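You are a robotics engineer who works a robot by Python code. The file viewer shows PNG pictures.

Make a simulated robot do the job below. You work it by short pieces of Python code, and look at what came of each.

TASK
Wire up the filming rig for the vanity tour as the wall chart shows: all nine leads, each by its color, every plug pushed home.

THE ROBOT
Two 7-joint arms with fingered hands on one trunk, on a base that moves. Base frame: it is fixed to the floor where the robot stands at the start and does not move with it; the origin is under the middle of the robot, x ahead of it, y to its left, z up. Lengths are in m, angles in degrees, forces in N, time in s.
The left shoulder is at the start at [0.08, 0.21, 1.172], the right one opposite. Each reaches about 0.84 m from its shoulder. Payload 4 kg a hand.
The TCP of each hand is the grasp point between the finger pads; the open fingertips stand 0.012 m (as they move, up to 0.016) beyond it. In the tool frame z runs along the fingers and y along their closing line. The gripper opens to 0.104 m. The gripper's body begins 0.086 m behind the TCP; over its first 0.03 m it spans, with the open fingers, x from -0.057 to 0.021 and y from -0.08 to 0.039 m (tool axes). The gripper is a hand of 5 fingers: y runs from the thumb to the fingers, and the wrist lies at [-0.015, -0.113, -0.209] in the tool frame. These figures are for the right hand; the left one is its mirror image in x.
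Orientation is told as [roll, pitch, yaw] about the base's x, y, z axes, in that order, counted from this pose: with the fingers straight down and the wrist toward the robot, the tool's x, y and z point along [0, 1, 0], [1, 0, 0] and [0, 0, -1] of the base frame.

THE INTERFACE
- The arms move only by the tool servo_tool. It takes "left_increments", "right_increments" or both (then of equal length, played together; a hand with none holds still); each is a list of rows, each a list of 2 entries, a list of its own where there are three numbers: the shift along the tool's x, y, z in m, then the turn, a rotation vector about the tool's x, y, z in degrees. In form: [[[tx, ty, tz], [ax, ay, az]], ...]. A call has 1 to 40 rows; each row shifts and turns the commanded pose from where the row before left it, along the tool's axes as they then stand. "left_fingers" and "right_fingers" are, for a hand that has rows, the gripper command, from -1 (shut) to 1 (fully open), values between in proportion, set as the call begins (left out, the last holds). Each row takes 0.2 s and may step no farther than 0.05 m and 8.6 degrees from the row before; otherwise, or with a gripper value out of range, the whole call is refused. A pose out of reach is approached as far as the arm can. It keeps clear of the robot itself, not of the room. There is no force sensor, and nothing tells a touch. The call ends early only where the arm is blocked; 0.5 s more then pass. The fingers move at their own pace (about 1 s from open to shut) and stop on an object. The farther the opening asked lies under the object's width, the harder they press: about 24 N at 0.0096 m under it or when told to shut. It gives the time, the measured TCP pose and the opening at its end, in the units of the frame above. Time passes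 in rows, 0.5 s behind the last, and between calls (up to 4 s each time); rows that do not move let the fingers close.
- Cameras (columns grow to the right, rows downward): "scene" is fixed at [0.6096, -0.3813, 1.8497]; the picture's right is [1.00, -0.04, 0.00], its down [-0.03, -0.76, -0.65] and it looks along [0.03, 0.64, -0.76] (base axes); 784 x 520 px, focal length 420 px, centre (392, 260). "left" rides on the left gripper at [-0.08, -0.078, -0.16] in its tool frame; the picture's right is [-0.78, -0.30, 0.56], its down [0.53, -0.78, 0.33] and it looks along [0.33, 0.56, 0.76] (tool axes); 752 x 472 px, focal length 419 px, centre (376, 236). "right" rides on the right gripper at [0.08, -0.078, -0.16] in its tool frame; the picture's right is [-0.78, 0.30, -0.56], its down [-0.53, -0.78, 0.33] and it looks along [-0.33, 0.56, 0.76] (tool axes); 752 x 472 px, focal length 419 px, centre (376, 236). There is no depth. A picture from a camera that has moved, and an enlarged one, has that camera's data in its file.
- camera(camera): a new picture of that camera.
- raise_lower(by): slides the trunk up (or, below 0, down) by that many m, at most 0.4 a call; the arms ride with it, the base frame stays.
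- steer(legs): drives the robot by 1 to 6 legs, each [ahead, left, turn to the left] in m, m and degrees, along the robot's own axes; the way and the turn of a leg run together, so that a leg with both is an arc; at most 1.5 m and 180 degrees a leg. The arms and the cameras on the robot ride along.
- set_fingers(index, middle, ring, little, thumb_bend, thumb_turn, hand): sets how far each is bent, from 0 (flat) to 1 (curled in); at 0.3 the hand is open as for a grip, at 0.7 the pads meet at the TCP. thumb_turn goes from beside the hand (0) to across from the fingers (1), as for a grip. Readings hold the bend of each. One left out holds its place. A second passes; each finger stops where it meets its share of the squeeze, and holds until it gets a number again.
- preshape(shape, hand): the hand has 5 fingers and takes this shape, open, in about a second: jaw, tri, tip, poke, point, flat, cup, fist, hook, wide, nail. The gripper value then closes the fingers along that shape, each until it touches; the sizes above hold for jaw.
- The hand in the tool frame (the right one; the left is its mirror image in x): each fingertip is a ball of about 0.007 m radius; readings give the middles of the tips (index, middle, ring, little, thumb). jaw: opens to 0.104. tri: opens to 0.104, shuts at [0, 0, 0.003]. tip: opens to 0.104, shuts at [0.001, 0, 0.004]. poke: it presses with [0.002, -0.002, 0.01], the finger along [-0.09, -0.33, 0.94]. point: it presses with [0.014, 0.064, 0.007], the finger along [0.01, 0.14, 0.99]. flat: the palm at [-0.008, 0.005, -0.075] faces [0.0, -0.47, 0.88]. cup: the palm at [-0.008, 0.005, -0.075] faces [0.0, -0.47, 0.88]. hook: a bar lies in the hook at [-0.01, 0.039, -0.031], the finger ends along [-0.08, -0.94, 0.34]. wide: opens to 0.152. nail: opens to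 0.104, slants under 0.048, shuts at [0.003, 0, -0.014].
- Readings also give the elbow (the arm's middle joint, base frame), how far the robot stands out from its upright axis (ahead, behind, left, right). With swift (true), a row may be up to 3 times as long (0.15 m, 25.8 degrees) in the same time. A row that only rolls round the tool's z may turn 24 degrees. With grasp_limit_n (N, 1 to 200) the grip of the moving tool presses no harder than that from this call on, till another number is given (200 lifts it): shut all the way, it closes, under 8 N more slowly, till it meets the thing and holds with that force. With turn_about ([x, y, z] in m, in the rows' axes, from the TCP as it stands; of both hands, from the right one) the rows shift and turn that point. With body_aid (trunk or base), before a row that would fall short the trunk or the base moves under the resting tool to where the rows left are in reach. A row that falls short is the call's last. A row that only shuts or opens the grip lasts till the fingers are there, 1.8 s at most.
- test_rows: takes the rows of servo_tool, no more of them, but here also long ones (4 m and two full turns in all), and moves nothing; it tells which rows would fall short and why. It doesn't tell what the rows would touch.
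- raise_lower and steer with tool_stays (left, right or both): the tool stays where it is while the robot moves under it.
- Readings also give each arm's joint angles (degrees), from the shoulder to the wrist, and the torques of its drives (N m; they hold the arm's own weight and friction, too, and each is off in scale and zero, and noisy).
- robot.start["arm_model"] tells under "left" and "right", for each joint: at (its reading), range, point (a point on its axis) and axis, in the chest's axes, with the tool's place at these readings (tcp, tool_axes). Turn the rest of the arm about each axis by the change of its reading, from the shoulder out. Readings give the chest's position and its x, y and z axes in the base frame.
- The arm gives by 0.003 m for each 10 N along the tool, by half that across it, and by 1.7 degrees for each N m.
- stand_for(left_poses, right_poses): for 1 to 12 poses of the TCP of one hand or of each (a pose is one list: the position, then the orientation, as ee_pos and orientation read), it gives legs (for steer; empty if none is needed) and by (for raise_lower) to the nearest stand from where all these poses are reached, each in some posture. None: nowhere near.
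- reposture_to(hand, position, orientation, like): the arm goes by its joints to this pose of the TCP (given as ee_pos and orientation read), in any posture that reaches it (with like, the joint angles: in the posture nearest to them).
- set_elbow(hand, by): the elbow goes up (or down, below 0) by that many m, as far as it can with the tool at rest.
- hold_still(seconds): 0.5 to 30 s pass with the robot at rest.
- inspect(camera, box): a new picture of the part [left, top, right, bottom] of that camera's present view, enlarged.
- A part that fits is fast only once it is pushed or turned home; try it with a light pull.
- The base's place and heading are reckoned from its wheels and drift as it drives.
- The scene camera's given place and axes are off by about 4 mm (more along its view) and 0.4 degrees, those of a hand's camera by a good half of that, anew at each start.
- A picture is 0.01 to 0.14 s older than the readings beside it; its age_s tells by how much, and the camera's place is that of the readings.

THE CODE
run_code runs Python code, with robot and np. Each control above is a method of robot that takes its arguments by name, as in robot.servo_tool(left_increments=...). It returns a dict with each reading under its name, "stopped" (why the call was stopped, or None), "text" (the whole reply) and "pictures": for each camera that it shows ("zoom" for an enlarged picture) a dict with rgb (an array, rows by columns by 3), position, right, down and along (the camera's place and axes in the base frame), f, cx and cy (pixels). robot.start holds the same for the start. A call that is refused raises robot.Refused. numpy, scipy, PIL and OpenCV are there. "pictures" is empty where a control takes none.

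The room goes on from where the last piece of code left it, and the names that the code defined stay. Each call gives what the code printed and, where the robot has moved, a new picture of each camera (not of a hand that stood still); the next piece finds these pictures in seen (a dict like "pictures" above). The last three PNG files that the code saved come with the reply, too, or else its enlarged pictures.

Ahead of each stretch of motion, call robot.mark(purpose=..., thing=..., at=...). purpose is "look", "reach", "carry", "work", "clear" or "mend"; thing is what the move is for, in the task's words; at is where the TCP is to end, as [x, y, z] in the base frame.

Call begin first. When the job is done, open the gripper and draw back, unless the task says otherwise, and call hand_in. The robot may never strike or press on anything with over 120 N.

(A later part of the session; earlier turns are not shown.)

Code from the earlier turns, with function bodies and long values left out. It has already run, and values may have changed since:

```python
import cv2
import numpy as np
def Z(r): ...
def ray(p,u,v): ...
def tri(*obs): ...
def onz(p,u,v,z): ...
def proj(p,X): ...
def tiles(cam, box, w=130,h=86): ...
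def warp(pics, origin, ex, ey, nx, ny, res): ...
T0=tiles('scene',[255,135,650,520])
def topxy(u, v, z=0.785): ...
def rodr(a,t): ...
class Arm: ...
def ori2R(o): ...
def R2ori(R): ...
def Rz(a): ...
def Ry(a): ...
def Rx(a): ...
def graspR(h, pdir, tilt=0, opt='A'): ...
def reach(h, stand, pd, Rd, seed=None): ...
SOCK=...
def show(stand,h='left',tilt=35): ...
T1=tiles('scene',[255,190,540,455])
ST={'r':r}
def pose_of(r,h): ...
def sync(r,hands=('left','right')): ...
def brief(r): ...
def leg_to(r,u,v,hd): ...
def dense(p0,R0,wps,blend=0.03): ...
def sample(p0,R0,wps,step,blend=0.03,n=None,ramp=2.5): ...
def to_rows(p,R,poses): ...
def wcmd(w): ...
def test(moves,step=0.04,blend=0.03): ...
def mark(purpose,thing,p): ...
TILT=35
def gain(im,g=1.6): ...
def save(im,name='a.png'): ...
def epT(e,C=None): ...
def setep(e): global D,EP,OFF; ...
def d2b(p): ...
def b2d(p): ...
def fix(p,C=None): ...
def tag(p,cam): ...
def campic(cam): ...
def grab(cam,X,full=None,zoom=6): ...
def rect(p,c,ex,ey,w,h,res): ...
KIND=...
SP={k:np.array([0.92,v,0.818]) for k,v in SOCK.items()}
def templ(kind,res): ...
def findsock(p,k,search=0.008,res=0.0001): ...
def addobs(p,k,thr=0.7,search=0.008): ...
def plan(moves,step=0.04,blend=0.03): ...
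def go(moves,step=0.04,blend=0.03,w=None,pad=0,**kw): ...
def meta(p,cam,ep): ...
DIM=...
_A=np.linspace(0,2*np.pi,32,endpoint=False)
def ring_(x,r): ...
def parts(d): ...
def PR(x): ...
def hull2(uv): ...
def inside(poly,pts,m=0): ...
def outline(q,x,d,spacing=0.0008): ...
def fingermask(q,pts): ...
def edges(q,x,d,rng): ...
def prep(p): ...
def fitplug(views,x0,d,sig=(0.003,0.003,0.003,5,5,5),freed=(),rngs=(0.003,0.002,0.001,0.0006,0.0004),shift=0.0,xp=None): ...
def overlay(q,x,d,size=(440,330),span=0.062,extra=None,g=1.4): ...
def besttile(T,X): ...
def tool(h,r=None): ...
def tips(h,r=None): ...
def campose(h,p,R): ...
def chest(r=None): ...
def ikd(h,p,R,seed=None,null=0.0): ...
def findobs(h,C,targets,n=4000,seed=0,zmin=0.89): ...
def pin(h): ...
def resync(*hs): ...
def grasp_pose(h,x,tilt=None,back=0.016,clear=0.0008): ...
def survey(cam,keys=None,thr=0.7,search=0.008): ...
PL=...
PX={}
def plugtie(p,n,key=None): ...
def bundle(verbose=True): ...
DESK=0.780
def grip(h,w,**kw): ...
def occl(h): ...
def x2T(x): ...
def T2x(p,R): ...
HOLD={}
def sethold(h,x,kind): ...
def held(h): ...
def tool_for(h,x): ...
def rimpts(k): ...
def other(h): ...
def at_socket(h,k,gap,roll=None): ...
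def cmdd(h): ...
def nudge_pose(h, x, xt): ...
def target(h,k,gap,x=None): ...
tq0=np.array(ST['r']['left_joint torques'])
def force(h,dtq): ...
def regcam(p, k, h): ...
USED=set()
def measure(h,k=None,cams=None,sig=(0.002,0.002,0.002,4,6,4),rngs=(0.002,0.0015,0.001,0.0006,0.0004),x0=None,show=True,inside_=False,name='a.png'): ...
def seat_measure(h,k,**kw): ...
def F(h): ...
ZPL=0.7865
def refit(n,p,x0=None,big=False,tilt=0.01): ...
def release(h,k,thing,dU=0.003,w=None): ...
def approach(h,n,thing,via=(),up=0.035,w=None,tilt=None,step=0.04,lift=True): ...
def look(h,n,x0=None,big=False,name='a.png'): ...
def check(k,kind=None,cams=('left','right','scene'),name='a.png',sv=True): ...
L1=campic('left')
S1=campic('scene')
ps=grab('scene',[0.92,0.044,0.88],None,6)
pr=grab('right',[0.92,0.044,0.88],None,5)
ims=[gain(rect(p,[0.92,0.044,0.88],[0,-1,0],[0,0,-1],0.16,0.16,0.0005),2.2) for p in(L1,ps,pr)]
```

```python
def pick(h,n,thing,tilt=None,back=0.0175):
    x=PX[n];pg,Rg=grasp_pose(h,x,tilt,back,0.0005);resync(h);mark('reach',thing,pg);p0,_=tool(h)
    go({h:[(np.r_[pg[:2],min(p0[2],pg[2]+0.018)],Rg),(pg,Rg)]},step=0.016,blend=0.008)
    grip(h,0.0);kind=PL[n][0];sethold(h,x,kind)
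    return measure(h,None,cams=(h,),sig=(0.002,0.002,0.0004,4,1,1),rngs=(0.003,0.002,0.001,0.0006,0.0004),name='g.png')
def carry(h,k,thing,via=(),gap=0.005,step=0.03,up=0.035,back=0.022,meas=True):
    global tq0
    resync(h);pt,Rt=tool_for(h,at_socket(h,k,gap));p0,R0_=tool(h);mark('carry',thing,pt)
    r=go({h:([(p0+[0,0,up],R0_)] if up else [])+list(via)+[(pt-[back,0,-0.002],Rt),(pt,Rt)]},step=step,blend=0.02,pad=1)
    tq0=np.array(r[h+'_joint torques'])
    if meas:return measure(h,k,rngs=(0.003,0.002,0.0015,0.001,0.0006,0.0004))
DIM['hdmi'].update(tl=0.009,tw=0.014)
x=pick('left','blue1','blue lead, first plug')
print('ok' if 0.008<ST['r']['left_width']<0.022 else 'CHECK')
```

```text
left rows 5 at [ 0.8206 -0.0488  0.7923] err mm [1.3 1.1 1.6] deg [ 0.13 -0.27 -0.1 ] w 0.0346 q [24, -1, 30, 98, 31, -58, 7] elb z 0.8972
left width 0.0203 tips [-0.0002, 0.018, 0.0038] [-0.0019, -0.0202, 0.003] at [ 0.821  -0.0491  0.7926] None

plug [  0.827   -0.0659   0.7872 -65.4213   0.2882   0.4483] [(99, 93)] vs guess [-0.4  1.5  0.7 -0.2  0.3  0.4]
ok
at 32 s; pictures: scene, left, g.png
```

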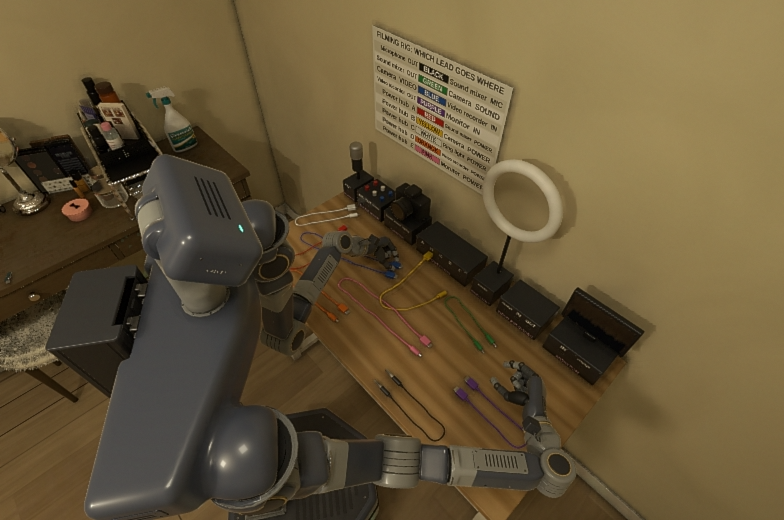

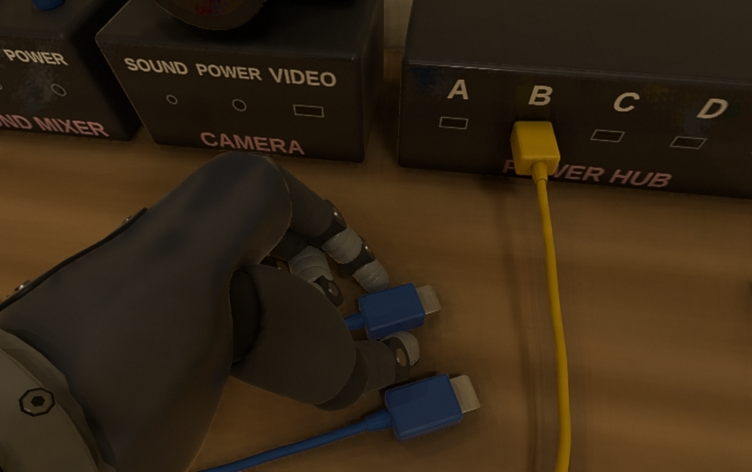

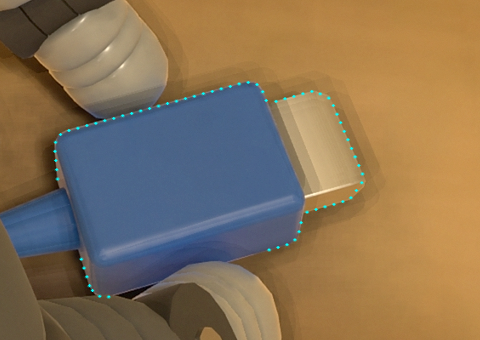

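```python
r=robot.hold_still(seconds=0.5);ST['r']=r;print(r['left_width'],r['left_fingertips'],r['left_bend'],tool('left')[0],tips('left')[[0,4]])
x=measure('left',None,sig=(0.002,0.002,0.001,4,2,2),rngs=(0.003,0.002,0.001,0.0006,0.0004),name='g.png')
```

```text
0.0111 [[-0.0001, 0.0134, 0.0055], [0.0077, -0.0039, -0.0465], [0.0249, -0.0072, -0.0551], [0.0354, -0.0076, -0.0619], [-0.0019, -0.017, 0.0035]] [0.64, 0.93, 0.95, 0.96, 0.65, 1.0] [ 0.8211 -0.049   0.7927] [[ 0.8346 -0.0464  0.7884]
 [ 0.8071 -0.0594  0.7908]]

plug [  0.8247  -0.0663   0.789  -67.0949   6.057   -0.7982] [(91, 69), (79, 47)] vs guess [-2.3 -0.5  1.7 -1.6  5.8 -1.3]
at 33 s; pictures: scene, left, g.png
```

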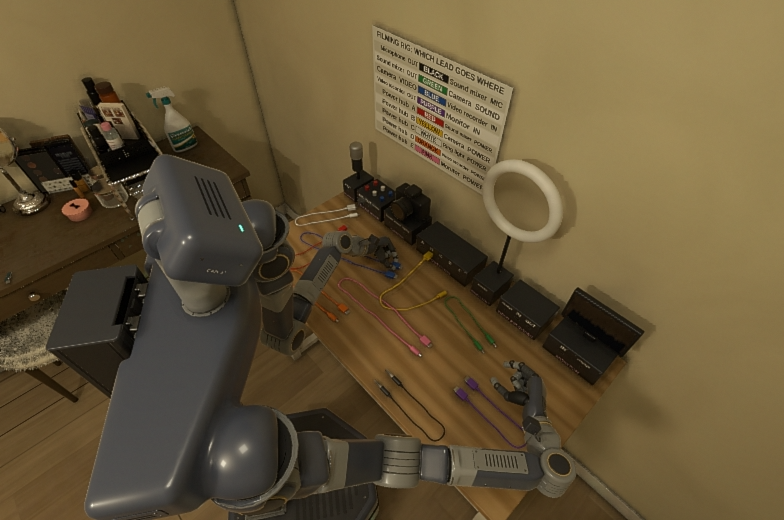

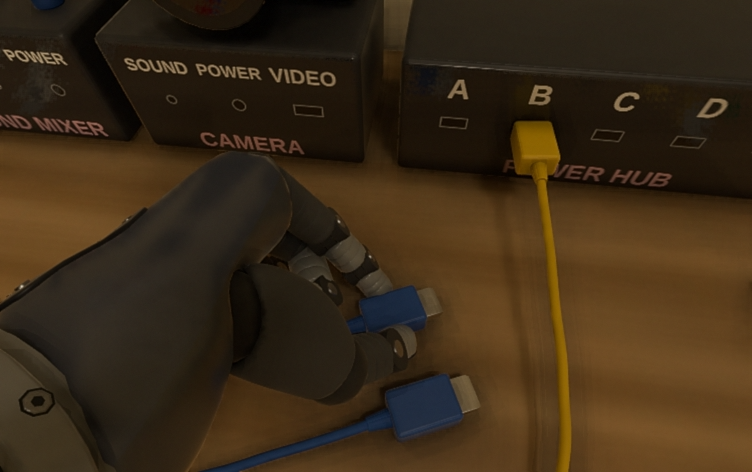

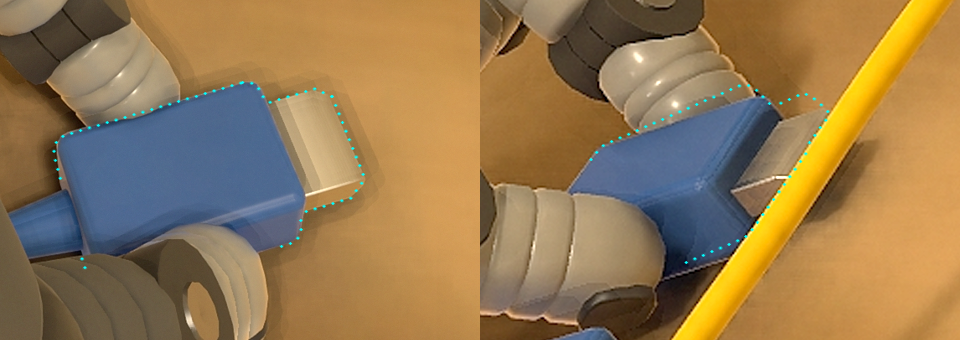

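```python
def grip(h,w,n=4,**kw):
    r=robot.servo_tool(**{h+'_increments':[[[0,0,0],[0,0,0]]]*n,h+'_fingers':wcmd(w)},**kw);ST['r']=r
    print(h,'width',r[h+'_width'],'tips',tips(h)[[0,4]].tolist() and tips(h)[[0,4]].round(4).tolist(),r['stopped']);return r
x=measure('left',None,cams=('left',),x0=np.r_[0.826,-0.0663,0.7867,-66,0,0],sig=(0.002,0.002,0.0004,4,1,1),show=False)
x=carry('left','camVID','blue lead, first plug to camera VIDEO')
```

```text
plug [  0.8255  -0.0664   0.7874 -64.6178   0.309   -0.1123] [(90, 81)] vs guess [-0.5 -0.1  0.7  1.4  0.3 -0.1]
left rows 16 at [0.8868 0.0075 0.8233] err mm [-1.6 -0.  -2.4] deg [-0.1   0.29 -0.11] w 0.0128 q [13, 15, 19, 89, -44, -73, 103] elb z 0.8987
 left reg [0.3 1.1] mm (0.95) right reg [-0.8  1.2] mm (0.86)
plug [ 0.9048  0.0062  0.8193  2.8467  0.484  -3.9009] [(91, 75), (64, 57)] vs guess [ 0.5  2.1  1.4  3.   0.8 -3.8]
  tip - socket mm [-6.17  2.49 -0.94] body gap 15.15
at 37 s; pictures: scene, left, a.png
```

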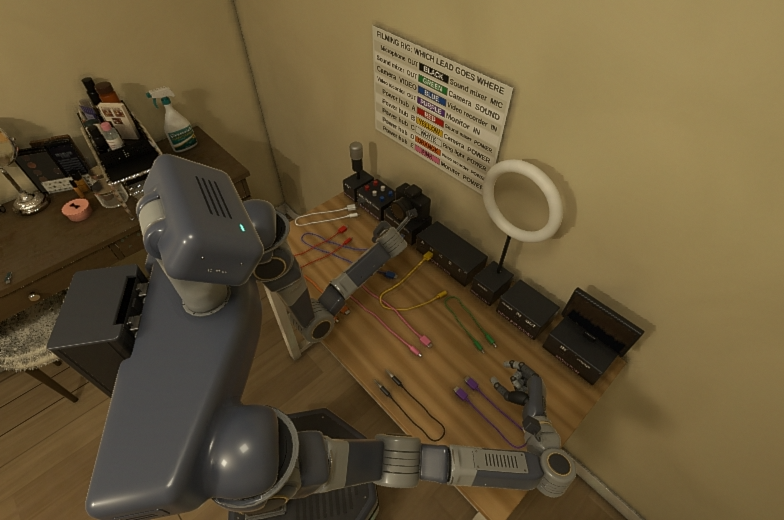

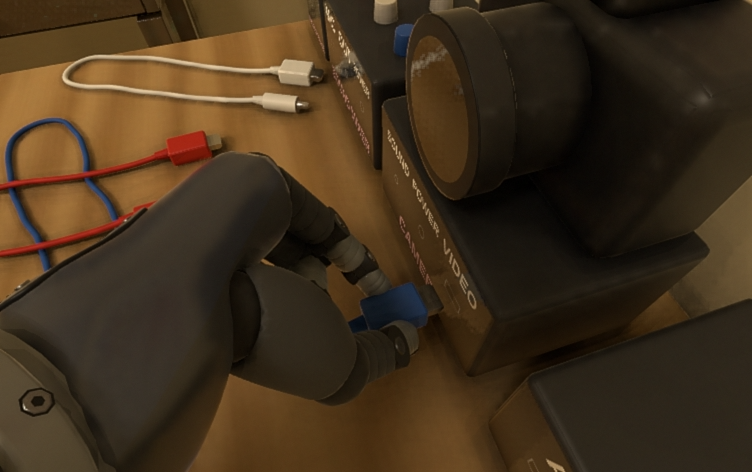

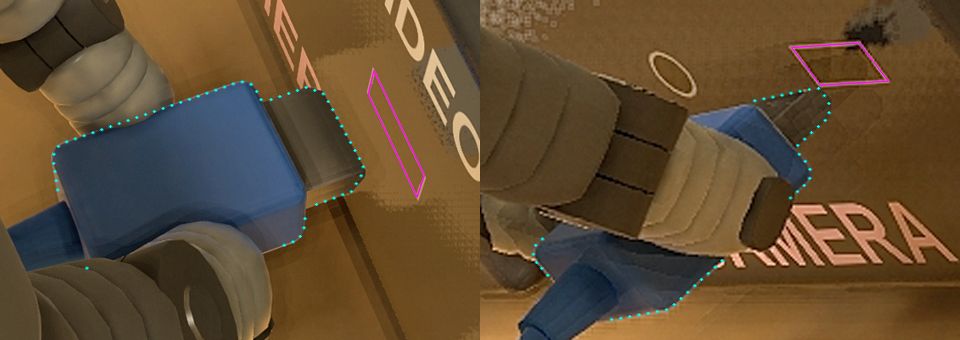

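```python
def align(h,k,thing,gap=0.0015):
    global tq0
    p,R=nudge_pose(h,ST['x'],target(h,k,gap));mark('work',thing,p+[gap+DIM[HOLD[h][2]]['tl'],0,0])
    r=go({h:[(p,R)]},step=0.012,pad=2);tq0=np.array(r[h+'_joint torques'])
    return measure(h,k)
def tiperr(h,k):
    x=ST['x'];return (x[:3]+PR(x)@[DIM[HOLD[h][2]]['tl'],0,0]-SP[k])*1000
def insert(h,k,over=0.0045,cyaw=2.0,step=0.0035):
    x=ST['x'];tl=DIM[HOLD[h][2]]['tl'];sg=1 if h=='left' else -1
    a=nudge_pose(h,x,target(h,k,0.0006));b=nudge_pose(h,x,target(h,k,-0.45*tl))
    xt=target(h,k,-tl-over);xt[3]=sg*cyaw;c=nudge_pose(h,x,xt)
    r=go({h:[a,b,c]},step=step,blend=0.0005,pad=1);print('F',F(h))
    return seat_measure(h,k,name='b.png')
def aligned(h,k,tol=0.9):
    e=tiperr(h,k);x=ST['x'];return np.hypot(e[1],e[2])<tol and abs(x[3])<2.5 and abs(x[4])<2.5 and (abs(x[5])<2 or 'H' not in DIM[HOLD[h][2]])
x=align('left','camVID','blue lead, first plug into camera VIDEO')
if aligned('left','camVID'): x=insert('left','camVID')
```

```text
left rows 5 at [0.8922 0.0052 0.8233] err mm [-1.1 -0.8 -3.7] deg [-0.57  0.1   0.05] w 0.0127 q [13, 15, 18, 88, -46, -71, 101] elb z 0.8987
 left reg [0.7 0.7] mm (0.40) right reg [-0.8  1.3] mm (0.64)
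plug [ 0.9099  0.0042  0.8201  0.0139  0.092  -0.2264] [(93, 78), (57, 57)] vs guess [-0.2  0.8  1.1 -0.1 -0.1  0.2]
  tip - socket mm [-1.13  0.04 -0.13] body gap 10.13
left rows 8 at [0.9    0.0061 0.825 ] err mm [-7.8  0.7 -2.1] deg [-0.27  0.66  0.42] w 0.0104 q [13, 18, 18, 84, -48, -72, 103] elb z 0.9032
F [13.3 -1.3 -0.9]
 left reg [-0.2  0.7] mm (0.00) right reg [-1.3 -0.8] mm (0.00)
plug [ 0.9151  0.0043  0.8204 -7.2075  0.42    2.0186] [(63, 55), (33, 32)] vs guess [-4.4  0.2  0.2 -7.2  0.4  2. ]
  tip - socket mm [ 4.04 -0.96  0.24] body gap 4.89
at 40 s; pictures: scene, left, a.png, b.png
```

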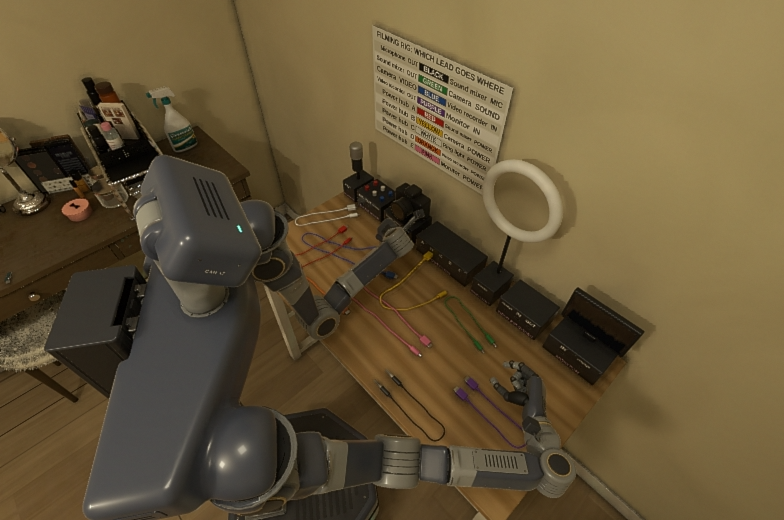

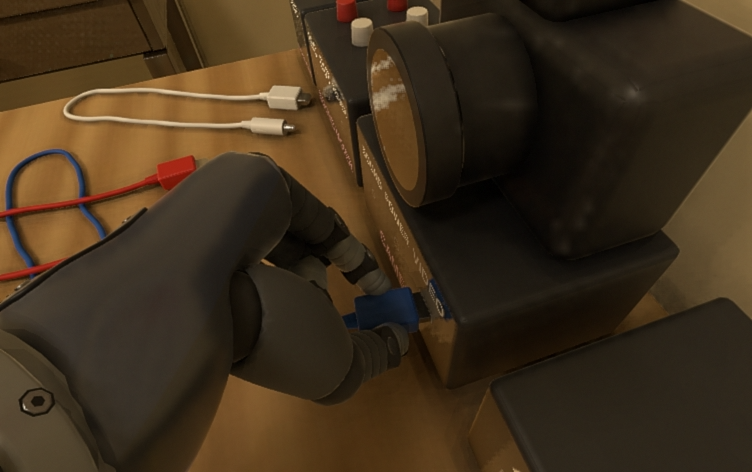

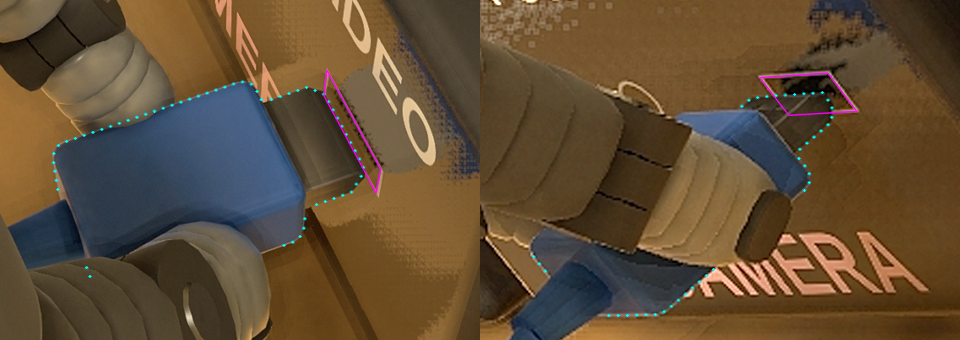

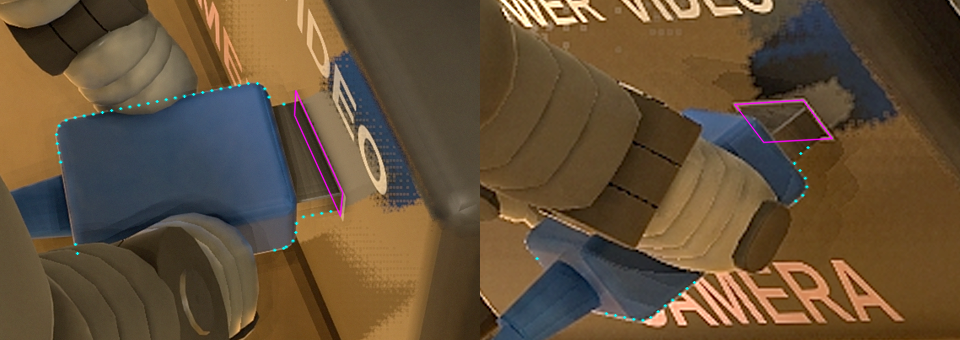

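```python
def square(h,k,more=0.002,frac=0.75,step=0.009):
    x=ST['x'];tl=DIM[HOLD[h][2]]['tl'];xt=target(h,k,0);xt[0]=min(x[0]+more,SP[k][0]+more);xt[3:5]=x[3:5]*(1-frac)
    if 'H' in DIM[HOLD[h][2]]:xt[5]=x[5]*0.7
    xt[1]=SP[k][1]-np.sin(np.radians(xt[3]))*max(0,SP[k][0]-x[0])
    r=go({h:[nudge_pose(h,x,xt)]},step=step,pad=1);print('F',F(h))
    return seat_measure(h,k,name='b.png')
x=square('left','camVID')
```

```text
left rows 6 at [0.9043 0.0046 0.8253] err mm [-5.5  0.6 -1.7] deg [-0.05  0.48 -0.17] w 0.0103 q [12, 21, 18, 81, -52, -76, 107] elb z 0.9076
F [ 9.2  0.5 -0.3]
 left reg [ 0.4 -0.1] mm (0.00) right reg [-1.6 -0.8] mm (0.00)
plug [0.9205 0.0039 0.8205 0.2927 0.5104 0.9203] [(49, 42), (39, 38)] vs guess [ 1.  -0.2  0.2  0.3  0.5  0.9]
  tip - socket mm [ 9.51 -0.15  0.33] body gap -0.51
at 42 s; pictures: scene, left, b.png
```

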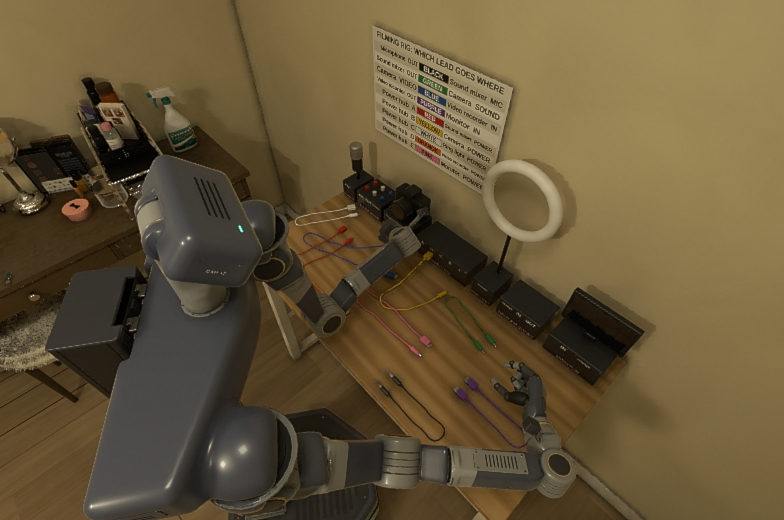

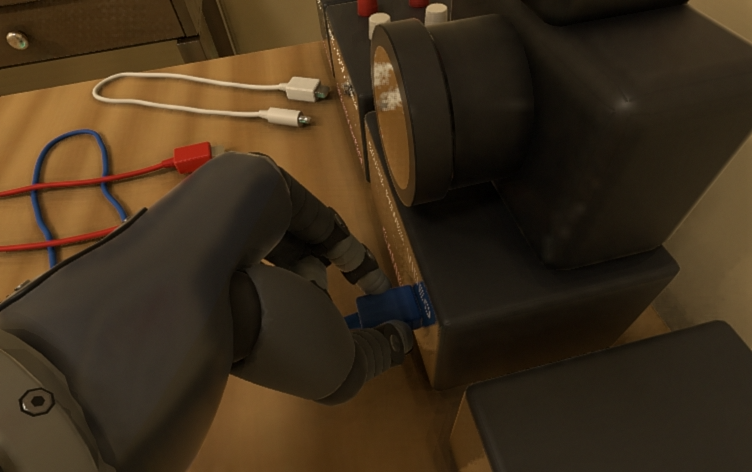

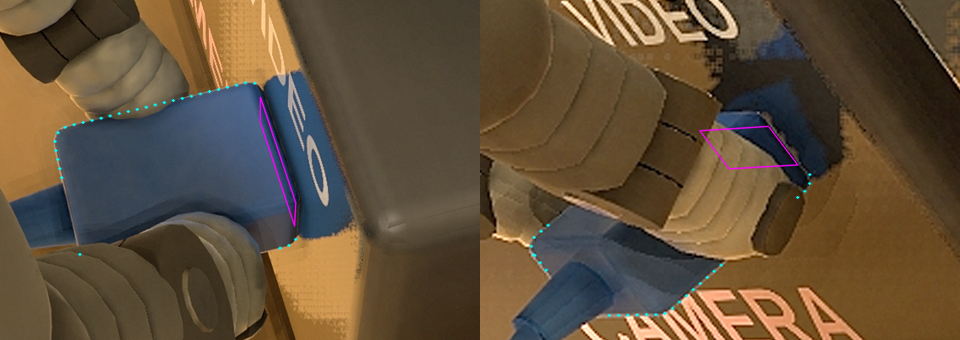

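```python
PIN=np.array([-0.001,-0.001,0.0045])
def grasp_pose(h,x,tilt=None,back=0.016,clear=0.0008):
    R=Rz(x[3])@Rx(3 if h=='left' else -3)@graspR(h,0,TILT if tilt is None else tilt);c=x[:3]+Rz(x[3])@np.array([-back,0,0]);c[2]=DESK+0.007+clear
    return c-R@pin(h),R
def pull(h,k,want=-3.0):
    p,R=cmdd(h);d=float(np.clip((F(h)[0]-want)/1.7,2,12))*0.001
    r=go({h:[(p-[d,0,0],R)]},step=0.005,pad=1);print('pull F',F(h))
    x=seat_measure(h,k,name='b.png');return (SP[k][0]-x[0])<0.001
def pick(h,n,thing,tilt=None,back=0.0165):
    x=PX[n];kind=PL[n][0];pg,Rg=grasp_pose(h,x,tilt,back,0.0 if 'H' in DIM[kind] else -0.0005);resync(h);mark('reach',thing,pg);p0,_=tool(h)
    go({h:[(np.r_[pg[:2],min(p0[2],pg[2]+0.018)],Rg),(pg,Rg)]},step=0.016,blend=0.008)
    grip(h,0.0);sethold(h,x,kind)
    return measure(h,None,cams=(h,),sig=(0.002,0.002,0.0004,4,1,1),rngs=(0.003,0.002,0.001,0.0006,0.0004),name='g.png')
if pull('left','camVID'):
    r=release('left','camVID','blue lead, first plug',dU=0.002)
    r=approach('left','redB','red lead, round plug')
    x=look('left','redB')
```

```text
left rows 2 at [0.9013 0.0025 0.8254] err mm [-1.3 -1.5 -1.6] deg [-0.04  0.28 -0.49] w 0.0103 q [12, 20, 18, 82, -51, -76, 108] elb z 0.9071
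pull F [-3.3 -0.4 -0.7]
 left reg [0.6 1.3] mm (0.00) right reg [1.4 0.4] mm (0.00)
plug [ 0.9199  0.0034  0.8205  3.1987  2.0221 -0.7202] [(49, 40), (44, 40)] vs guess [ 0.4 -0.7  0.2  3.2  2.  -0.7]
  tip - socket mm [ 8.88 -0.24  0.53] body gap 0.1
left rows 1 at [0.9034 0.0023 0.8238] err mm [-1.2 -1.7 -3.2] deg [-0.15  0.47 -0.27] w 0.0268 q [12, 21, 18, 81, -51, -76, 108] elb z 0.9075
left rows 10 at [0.7661 0.1357 0.8264] err mm [-1.4 -2.6  0.5] deg [-0.01  0.1   0.11] w 0.0268 q [22, -4, 29, 107, -33, -64, 92] elb z 0.897
redB [ 0.783   0.1361  0.7865 14.9589 -0.0002 -0.0001] [(67, 35)] shift [-3.9 -3.1] 9.9
at 47 s; pictures: scene, left, b.png, a.png
```

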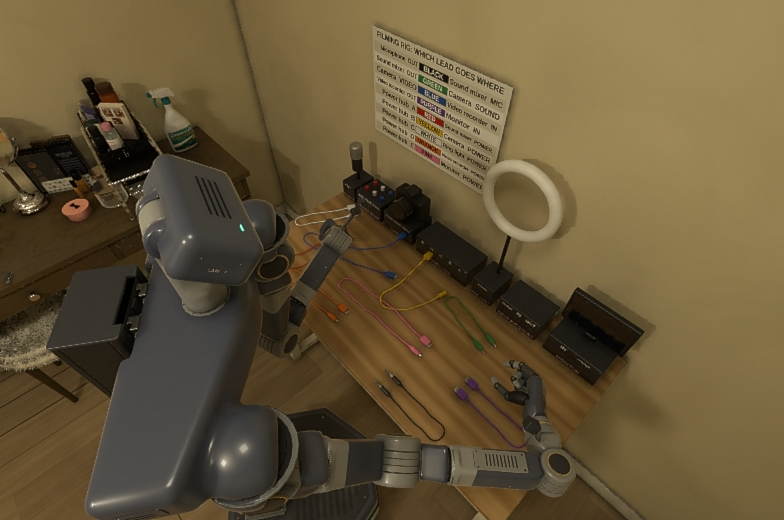

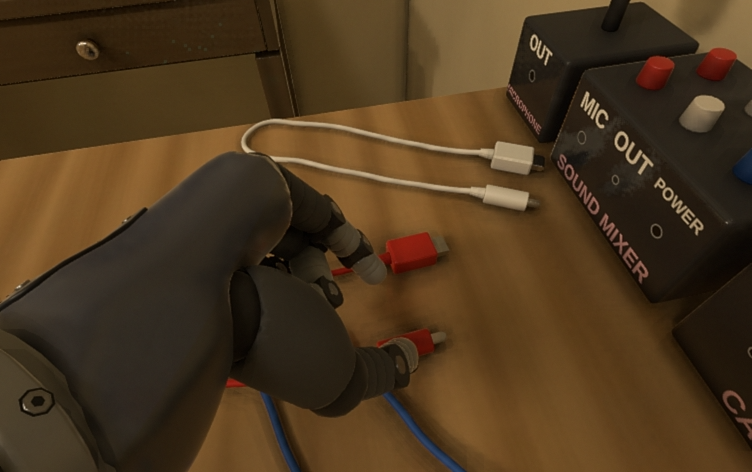

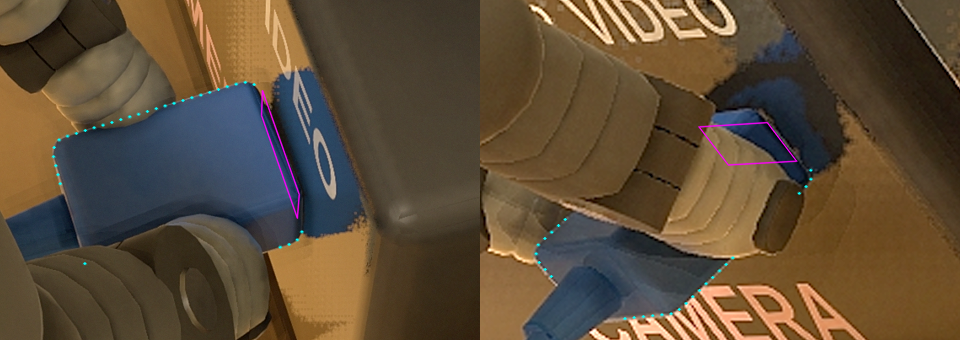

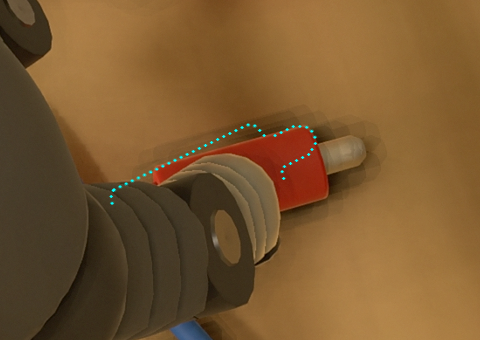

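```python
def search(n,p,x0,rad=0.012,dyaw=(0,)):
    q=prep(p);d=DIM[PL[n][0]];g=np.sqrt(sum((cv2.Sobel(q['lab'][...,c],cv2.CV_32F,1,0)**2+cv2.Sobel(q['lab'][...,c],cv2.CV_32F,0,1)**2) for c in range(3)))
    gx=np.stack([cv2.Sobel(q['lab'][...,c],cv2.CV_32F,1,0) for c in range(3)],2);gy=np.stack([cv2.Sobel(q['lab'][...,c],cv2.CV_32F,0,1) for c in range(3)],2)
    x0=np.array(x0,float);x0[2]=ZPL;mm=q['f']/((x0[:3]-q['position'])@q['along']);s=max(0.8,0.0005*mm)
    Jxx,Jxy,Jyy=[cv2.GaussianBlur(a.sum(2)/(g+25),(0,0),s)/cv2.GaussianBlur(np.sqrt(g+25),(0,0),s) for a in(gx*gx,gx*gy,gy*gy)]
    out=[];gr=np.arange(-rad,rad+1e-6,0.001);du,dv=[a.ravel() for a in np.meshgrid(gr,gr)];H_,W_=g.shape
    for dy in dyaw:
        x=x0.copy();x[3]+=dy;o,_=outline(dict(q,occ=[]),x,d,0.0015);sh=proj(q,x[:3]+np.stack([du,dv,0*du],1))-proj(q,x[:3])
        P=o[None,:,4:6]+sh[:,None];iu=np.clip(P[...,0].astype(int),0,W_-1);iv=np.clip(P[...,1].astype(int),0,H_-1);nx,ny=o[:,6],o[:,7]
        a=Jxx[iv,iu]*(nx*nx-0.5*ny*ny)+3*Jxy[iv,iu]*nx*ny+Jyy[iv,iu]*(ny*ny-0.5*nx*nx);sc=np.clip(a,0,1.5).mean(1)
        for _ in range(2):
            i=sc.argmax();xx=x.copy();xx[0]+=du[i];xx[1]+=dv[i];out.append((sc[i],xx));sc[np.hypot(du-du[i],dv-dv[i])<0.003]=0
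    out.sort(key=lambda a:-a[0]);res=[]
    for sc,xx in out[:4]:
        x,dd,info,qq=fitplug([p],xx,d,sig=(0.005,0.005,0.00001,8,0.01,0.01),rngs=(0.002,0.001,0.0006,0.0004));res.append((info[0][1]/(info[0][0]+10),x,info,qq[0]))
    return max(res,key=lambda a:a[0])[1:]+(d,)
def look(h,n,x0=None,cam=None,rad=0.012,dy=12,name='a.png',sv=True):
    x0=np.array(PX[n] if x0 is None else x0,float);cam=cam or h
    p=grab(cam,np.r_[x0[:2],ZPL]+Rz(x0[3])@[-0.006,0,0],None,3.3 if cam==h else 6)
    if cam==h:p['occ']=occl(h)
    x,info,q,d=search(n,p,x0,rad,np.arange(-dy,dy+0.1,4));print(n,cam,x[[0,1,3]],info,'shift',((x-x0)[:2]*1000).round(1),round(x[3]-x0[3],1));PX[n]=x
    im=overlay(q,x,d,(400,280),0.085)
    if sv:save(im,name)
    return im
survey('left',['mic','mixMIC','mixOUT','mixPWR'])
save(np.hstack([look('left','redB',[0.793,0.132,0,5,0,0],sv=False),look('left','redU',sv=False)]))
```

```text
left [('mic', [-0.55, 0.28], 0.92), ('mixMIC', [-0.67, 0.35], 0.9), ('mixOUT', [-0.73, 0.38], 0.92), ('mixPWR', [-0.81, 0.4], 0.91)]
redB left [0.7913 0.1336 3.981 ] [(73, 67)] shift [-1.7  1.6] -1.0
redU left [0.8099 0.1923 3.3051] [(124, 120)] shift [-1.3 -1.1] 3.6
at 47 s; pictures: a.png
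```

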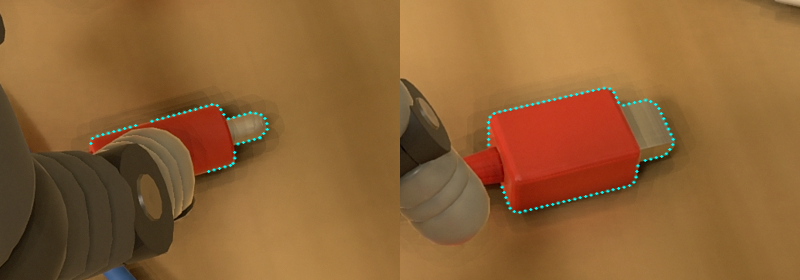

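```python
x=pick('left','redB','red lead, round plug')
```

```text
left rows 5 at [0.7727 0.1337 0.7927] err mm [1.4 0.7 3.1] deg [-0.17 -0.41  0.24] w 0.0277 q [22, -5, 28, 101, -34, -58, 97] elb z 0.8966
left width 0.0063 tips [[0.7759, 0.1407, 0.7909], [0.7784, 0.1214, 0.7904]] None

plug [ 0.7909  0.1324  0.7868  3.5912 -0.4742  0.0089] [(72, 64)] vs guess [-0.4 -1.2  0.3 -0.4 -0.5  0. ]
at 51 s; pictures: scene, left, g.png
```

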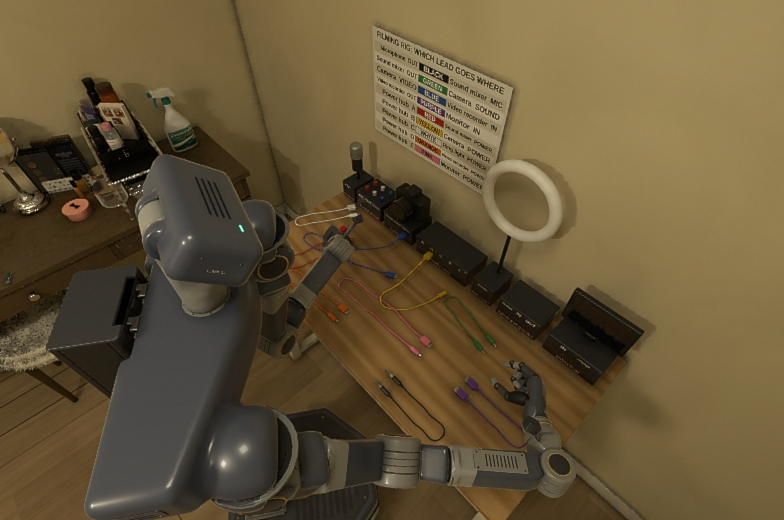

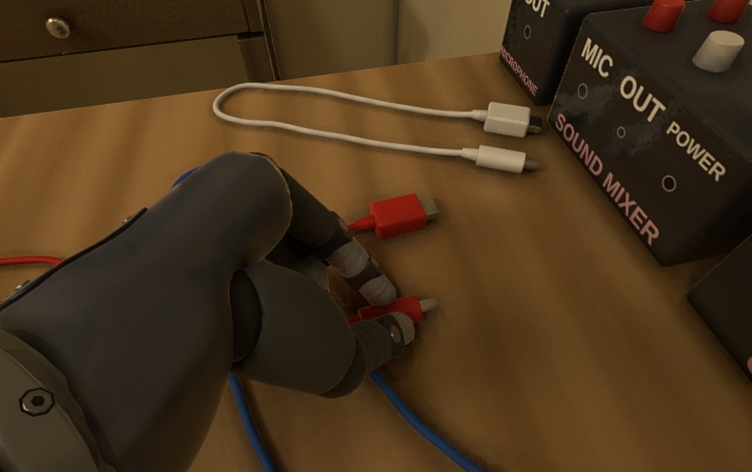

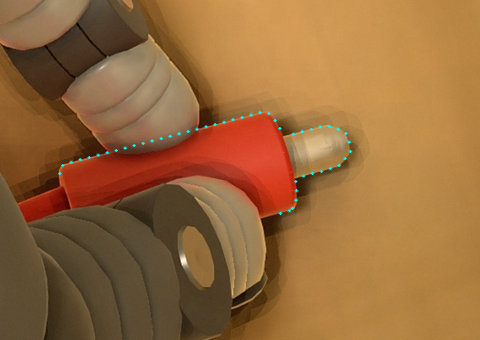

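```python
c=robot.camera(camera='right');p=grab('right',x[:3]+[-0.012,0,0]);q=prep(p);ps=grab('scene',x[:3]+[-0.012,0,0])
ex=[t+0.007*(np.outer(np.cos(_A),q['right'])+np.outer(np.sin(_A),q['down'])) for t in tips('left')[[0,4]]]
save(np.hstack([overlay(q,x,DIM['bar'],(600,420),0.09,ex,1.7),overlay(prep(ps),x,DIM['bar'],(600,420),0.09,None,1.7)]))
print(ST['r']['left_fingertips'],ST['r']['left_bend'],ST['r']['left_joint torques'])
```

```text
[[-0.0009, 0.008, 0.0024], [0.0083, -0.0028, -0.058], [0.0252, -0.0059, -0.0636], [0.0356, -0.007, -0.0697], [-0.0021, -0.0114, 0.0026]] [0.7, 1.0, 1.0, 1.0, 0.67, 1.0] [0.8, 2.67, 0.33, 3.75, -0.72, 0.05, -0.21]
at 51 s; pictures: a.png
```

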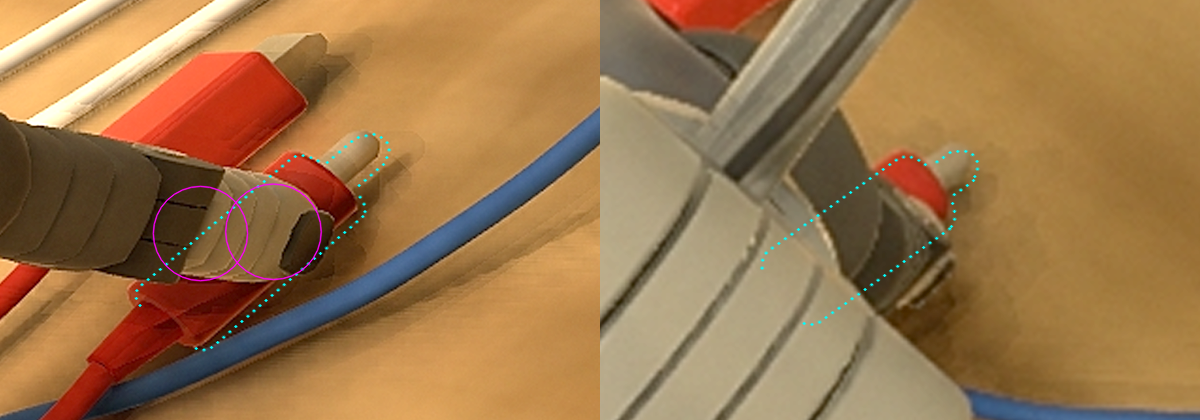

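```python
p,R=cmdd('left');mark('carry','red lead, round plug to sound mixer POWER',SP['mixPWR']-[0.03,0,0])
r=go({'left':[(p+[0.003,0,0.026],R)]},step=0.008)
print(r['left_fingertips'],r['left_bend'],r['left_joint torques'],tips('left')[[0,4]])
x=measure('left',None,rngs=(0.004,0.003,0.002,0.001,0.0006,0.0004),sig=(0.002,0.002,0.003,5,8,1))
```

```text
left rows 6 at [0.7745 0.1357 0.8129] err mm [ 0.1  2.7 -2.7] deg [-0.09 -0.11  0.05] w 0.0075 q [22, -4, 28, 104, -33, -62, 93] elb z 0.8948
[[-0.001, 0.0092, 0.0037], [0.0079, -0.0024, -0.0588], [0.0245, -0.0037, -0.0656], [0.0362, -0.0049, -0.0723], [-0.0023, -0.0132, 0.0017]] [0.69, 1.0, 1.0, 1.0, 0.67, 1.0] [0.42, 4.29, 0.02, 6.62, -0.75, 0.79, -0.09] [[0.7768 0.1452 0.8109]
 [0.7783 0.1228 0.8122]]

plug [ 0.7902  0.1345  0.8086  2.8116 -0.86    0.1722] [(72, 48), (63, 57)] vs guess [-0.7 -1.1  1.  -0.8  0.   0.3]
at 53 s; pictures: scene, left, a.png
```

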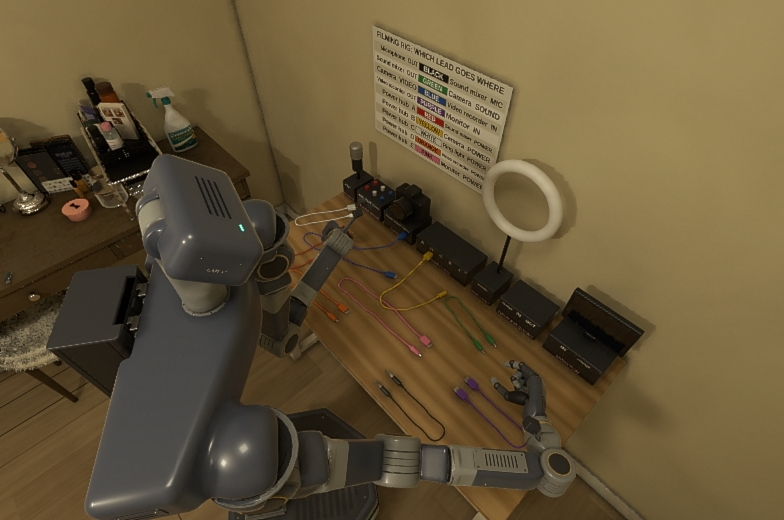

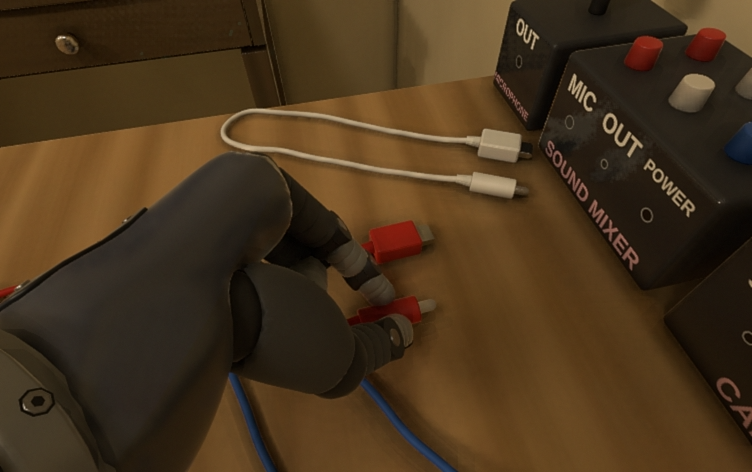

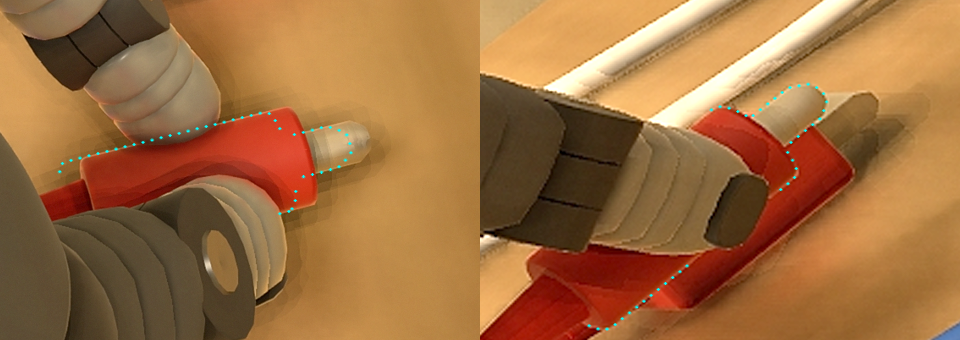

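```python
x=measure('left',None,cams=('left',),x0=x+[0.0026,0,0,0,0,0],sig=(0.002,0.002,0.002,4,1,1),show=False)
def at_socket(h,k,gap,roll=None):
    kind=HOLD[h][2];x=np.r_[SP[k]-[DIM[kind]['tl']+gap,0,0],0,0,0.]
    if 'H' not in DIM[kind]: x[5]=held(h)[5]
    return x
x=carry('left','mixPWR','red lead, round plug to sound mixer POWER',up=0.008,back=0.04)
```

```text
plug [ 0.7928  0.134   0.8099  2.8835 -0.8976  0.1561] [(76, 68)] vs guess [-0.  -0.5  1.2  0.1 -0.  -0. ]
left rows 7 at [0.8885 0.1577 0.8269] err mm [0.7 1.  3.9] deg [0.22 0.   0.24] w 0.0 q [28, 20, 31, 84, -38, -55, 83] elb z 0.9062
 left reg [1.  1.5] mm (0.91) right reg [-1.6  0.8] mm (0.61)
plug [  0.9091   0.1545   0.8249   3.2593 -11.3693   0.6625] [(67, 39), (66, 37)] vs guess [  2.4  -0.6   0.8   3.  -11.4   0.3]
  tip - socket mm [-2.08  1.01  2.91] body gap 10.89
at 55 s; pictures: scene, left, a.png
```

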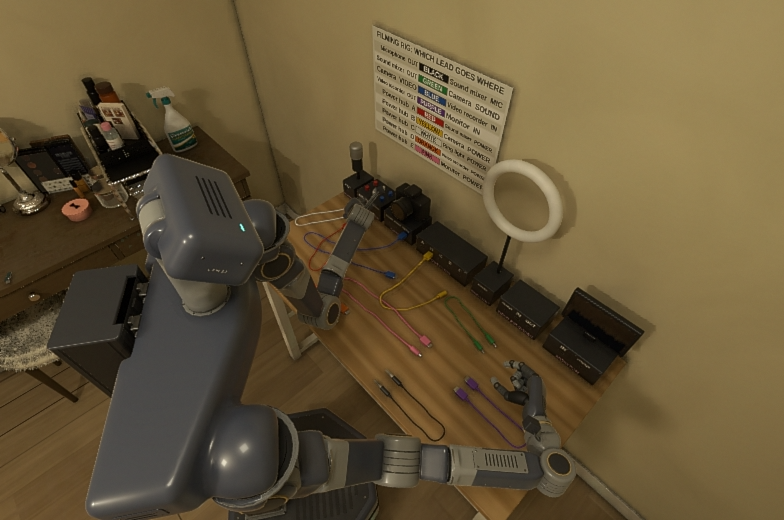

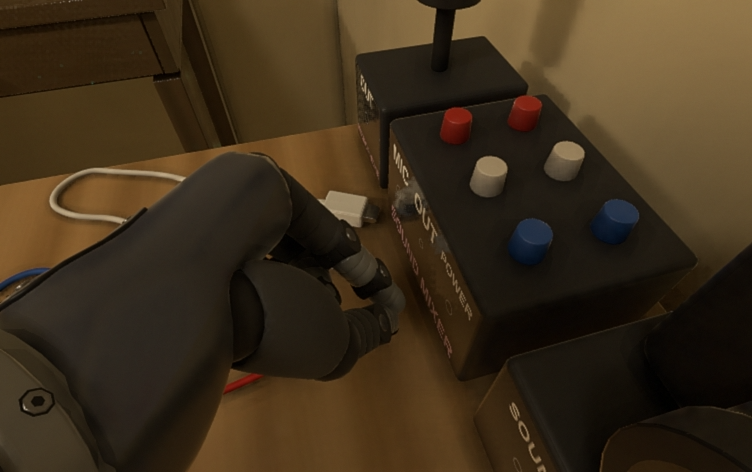

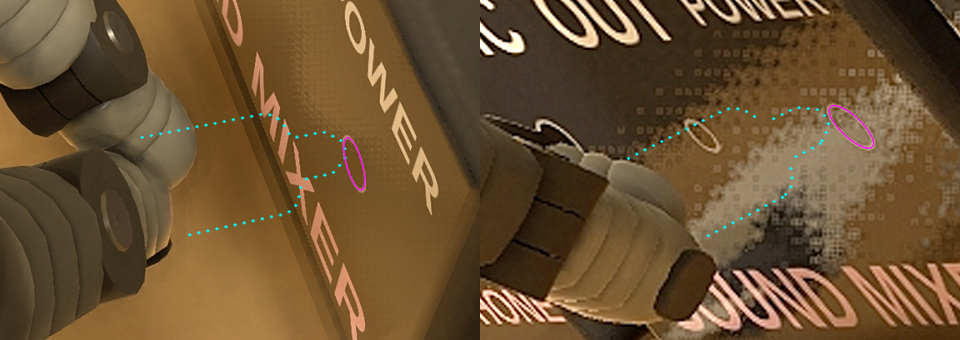

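```python
HOLD.pop('left')
p=grab('right',[0.82,0.14,0.79],None,4);ps=grab('scene',[0.82,0.14,0.79],None,4)
save(np.hstack([gain(p['rgb'],1.3),gain(ps['rgb'][:472],1.3)]))
print(ST['r']['left_fingertips'])
```

```text
[[-0.0035, 0.0026, 0.0043], [0.0084, -0.0035, -0.0503], [0.0241, -0.0062, -0.0578], [0.036, -0.008, -0.0648], [0.0023, -0.0026, 0.0028]]
at 55 s; pictures: a.png
```

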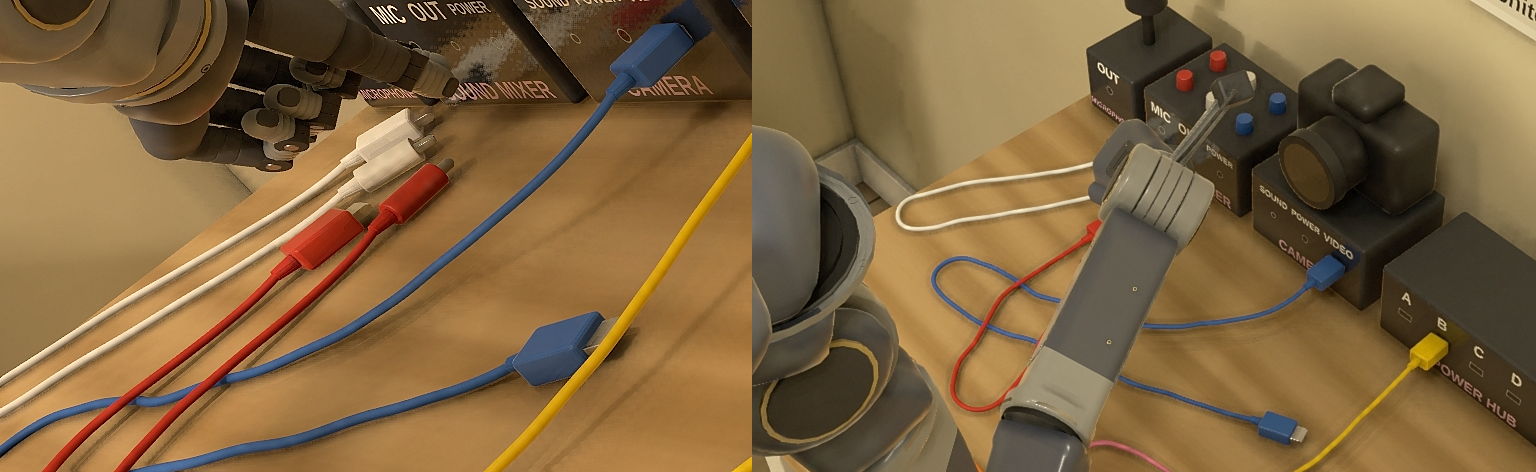

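```python
q=fix(p);a=onz(q,440,175,ZPL);b=onz(q,392,213,ZPL);print(a,b)
im=look('left','redB',np.r_[a,np.degrees(np.arctan2(*(a-b)[1::-1])),0,0],cam='right',sv=False)
pg,Rg=grasp_pose('left',PX['redB']);print(pg)
mark('mend','red lead, round plug',pg);resync('left')
r=go({'left':[(pg+[-0.012,0,0.04],Rg)]},step=0.02)
r=robot.preshape(shape='nail',hand='left');ST['r']=r;print(r['left_width'],r['left_fingertips'],r['left_bend'])
r=grip('left',0.024);print(r['left_width'],r['left_fingertips'],r['left_bend'])
t=tips('left');p1=grab('left',t[[0,4]].mean(0),None,3.5);p2=grab('right',t[[0,4]].mean(0)-[0.02,0,0],None,6)
save(np.hstack([gain(p1['rgb'],1.4),gain(p2['rgb'],1.5)]));save(im,'b.png')
```

```text
[0.8641 0.1646 0.7865] [0.8386 0.1662 0.7865]
redB right [0.865  0.1689 8.2616] [(112, 112)] shift [0.9 4.3] 11.9
[0.8457 0.1669 0.791 ]
left rows 6 at [0.8345 0.1656 0.8298] err mm [ 0.8 -1.3 -1.1] deg [-0.06 -0.31 -0.24] w 0.0 q [25, 13, 32, 92, -39, -62, 88] elb z 0.8988
0.0943 [[0.0004, 0.0519, 0.0026], [0.0092, -0.0041, -0.048], [0.025, -0.0079, -0.0571], [0.0359, -0.0077, -0.0632], [0.0019, -0.0501, 0.0042]] [0.34, 0.94, 0.96, 0.97, 0.33, 0.99]
left width 0.0229 tips [[0.8265, 0.1828, 0.8436], [0.8299, 0.1443, 0.8424]] None
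0.0229 [[-0.0028, 0.0188, -0.0137], [0.0094, -0.0038, -0.0471], [0.0243, -0.0065, -0.0561], [0.0356, -0.0088, -0.0614], [-0.0016, -0.0198, -0.0155]] [0.72, 0.93, 0.95, 0.96, 0.5, 1.0]
at 60 s; pictures: scene, left, a.png, b.png
```

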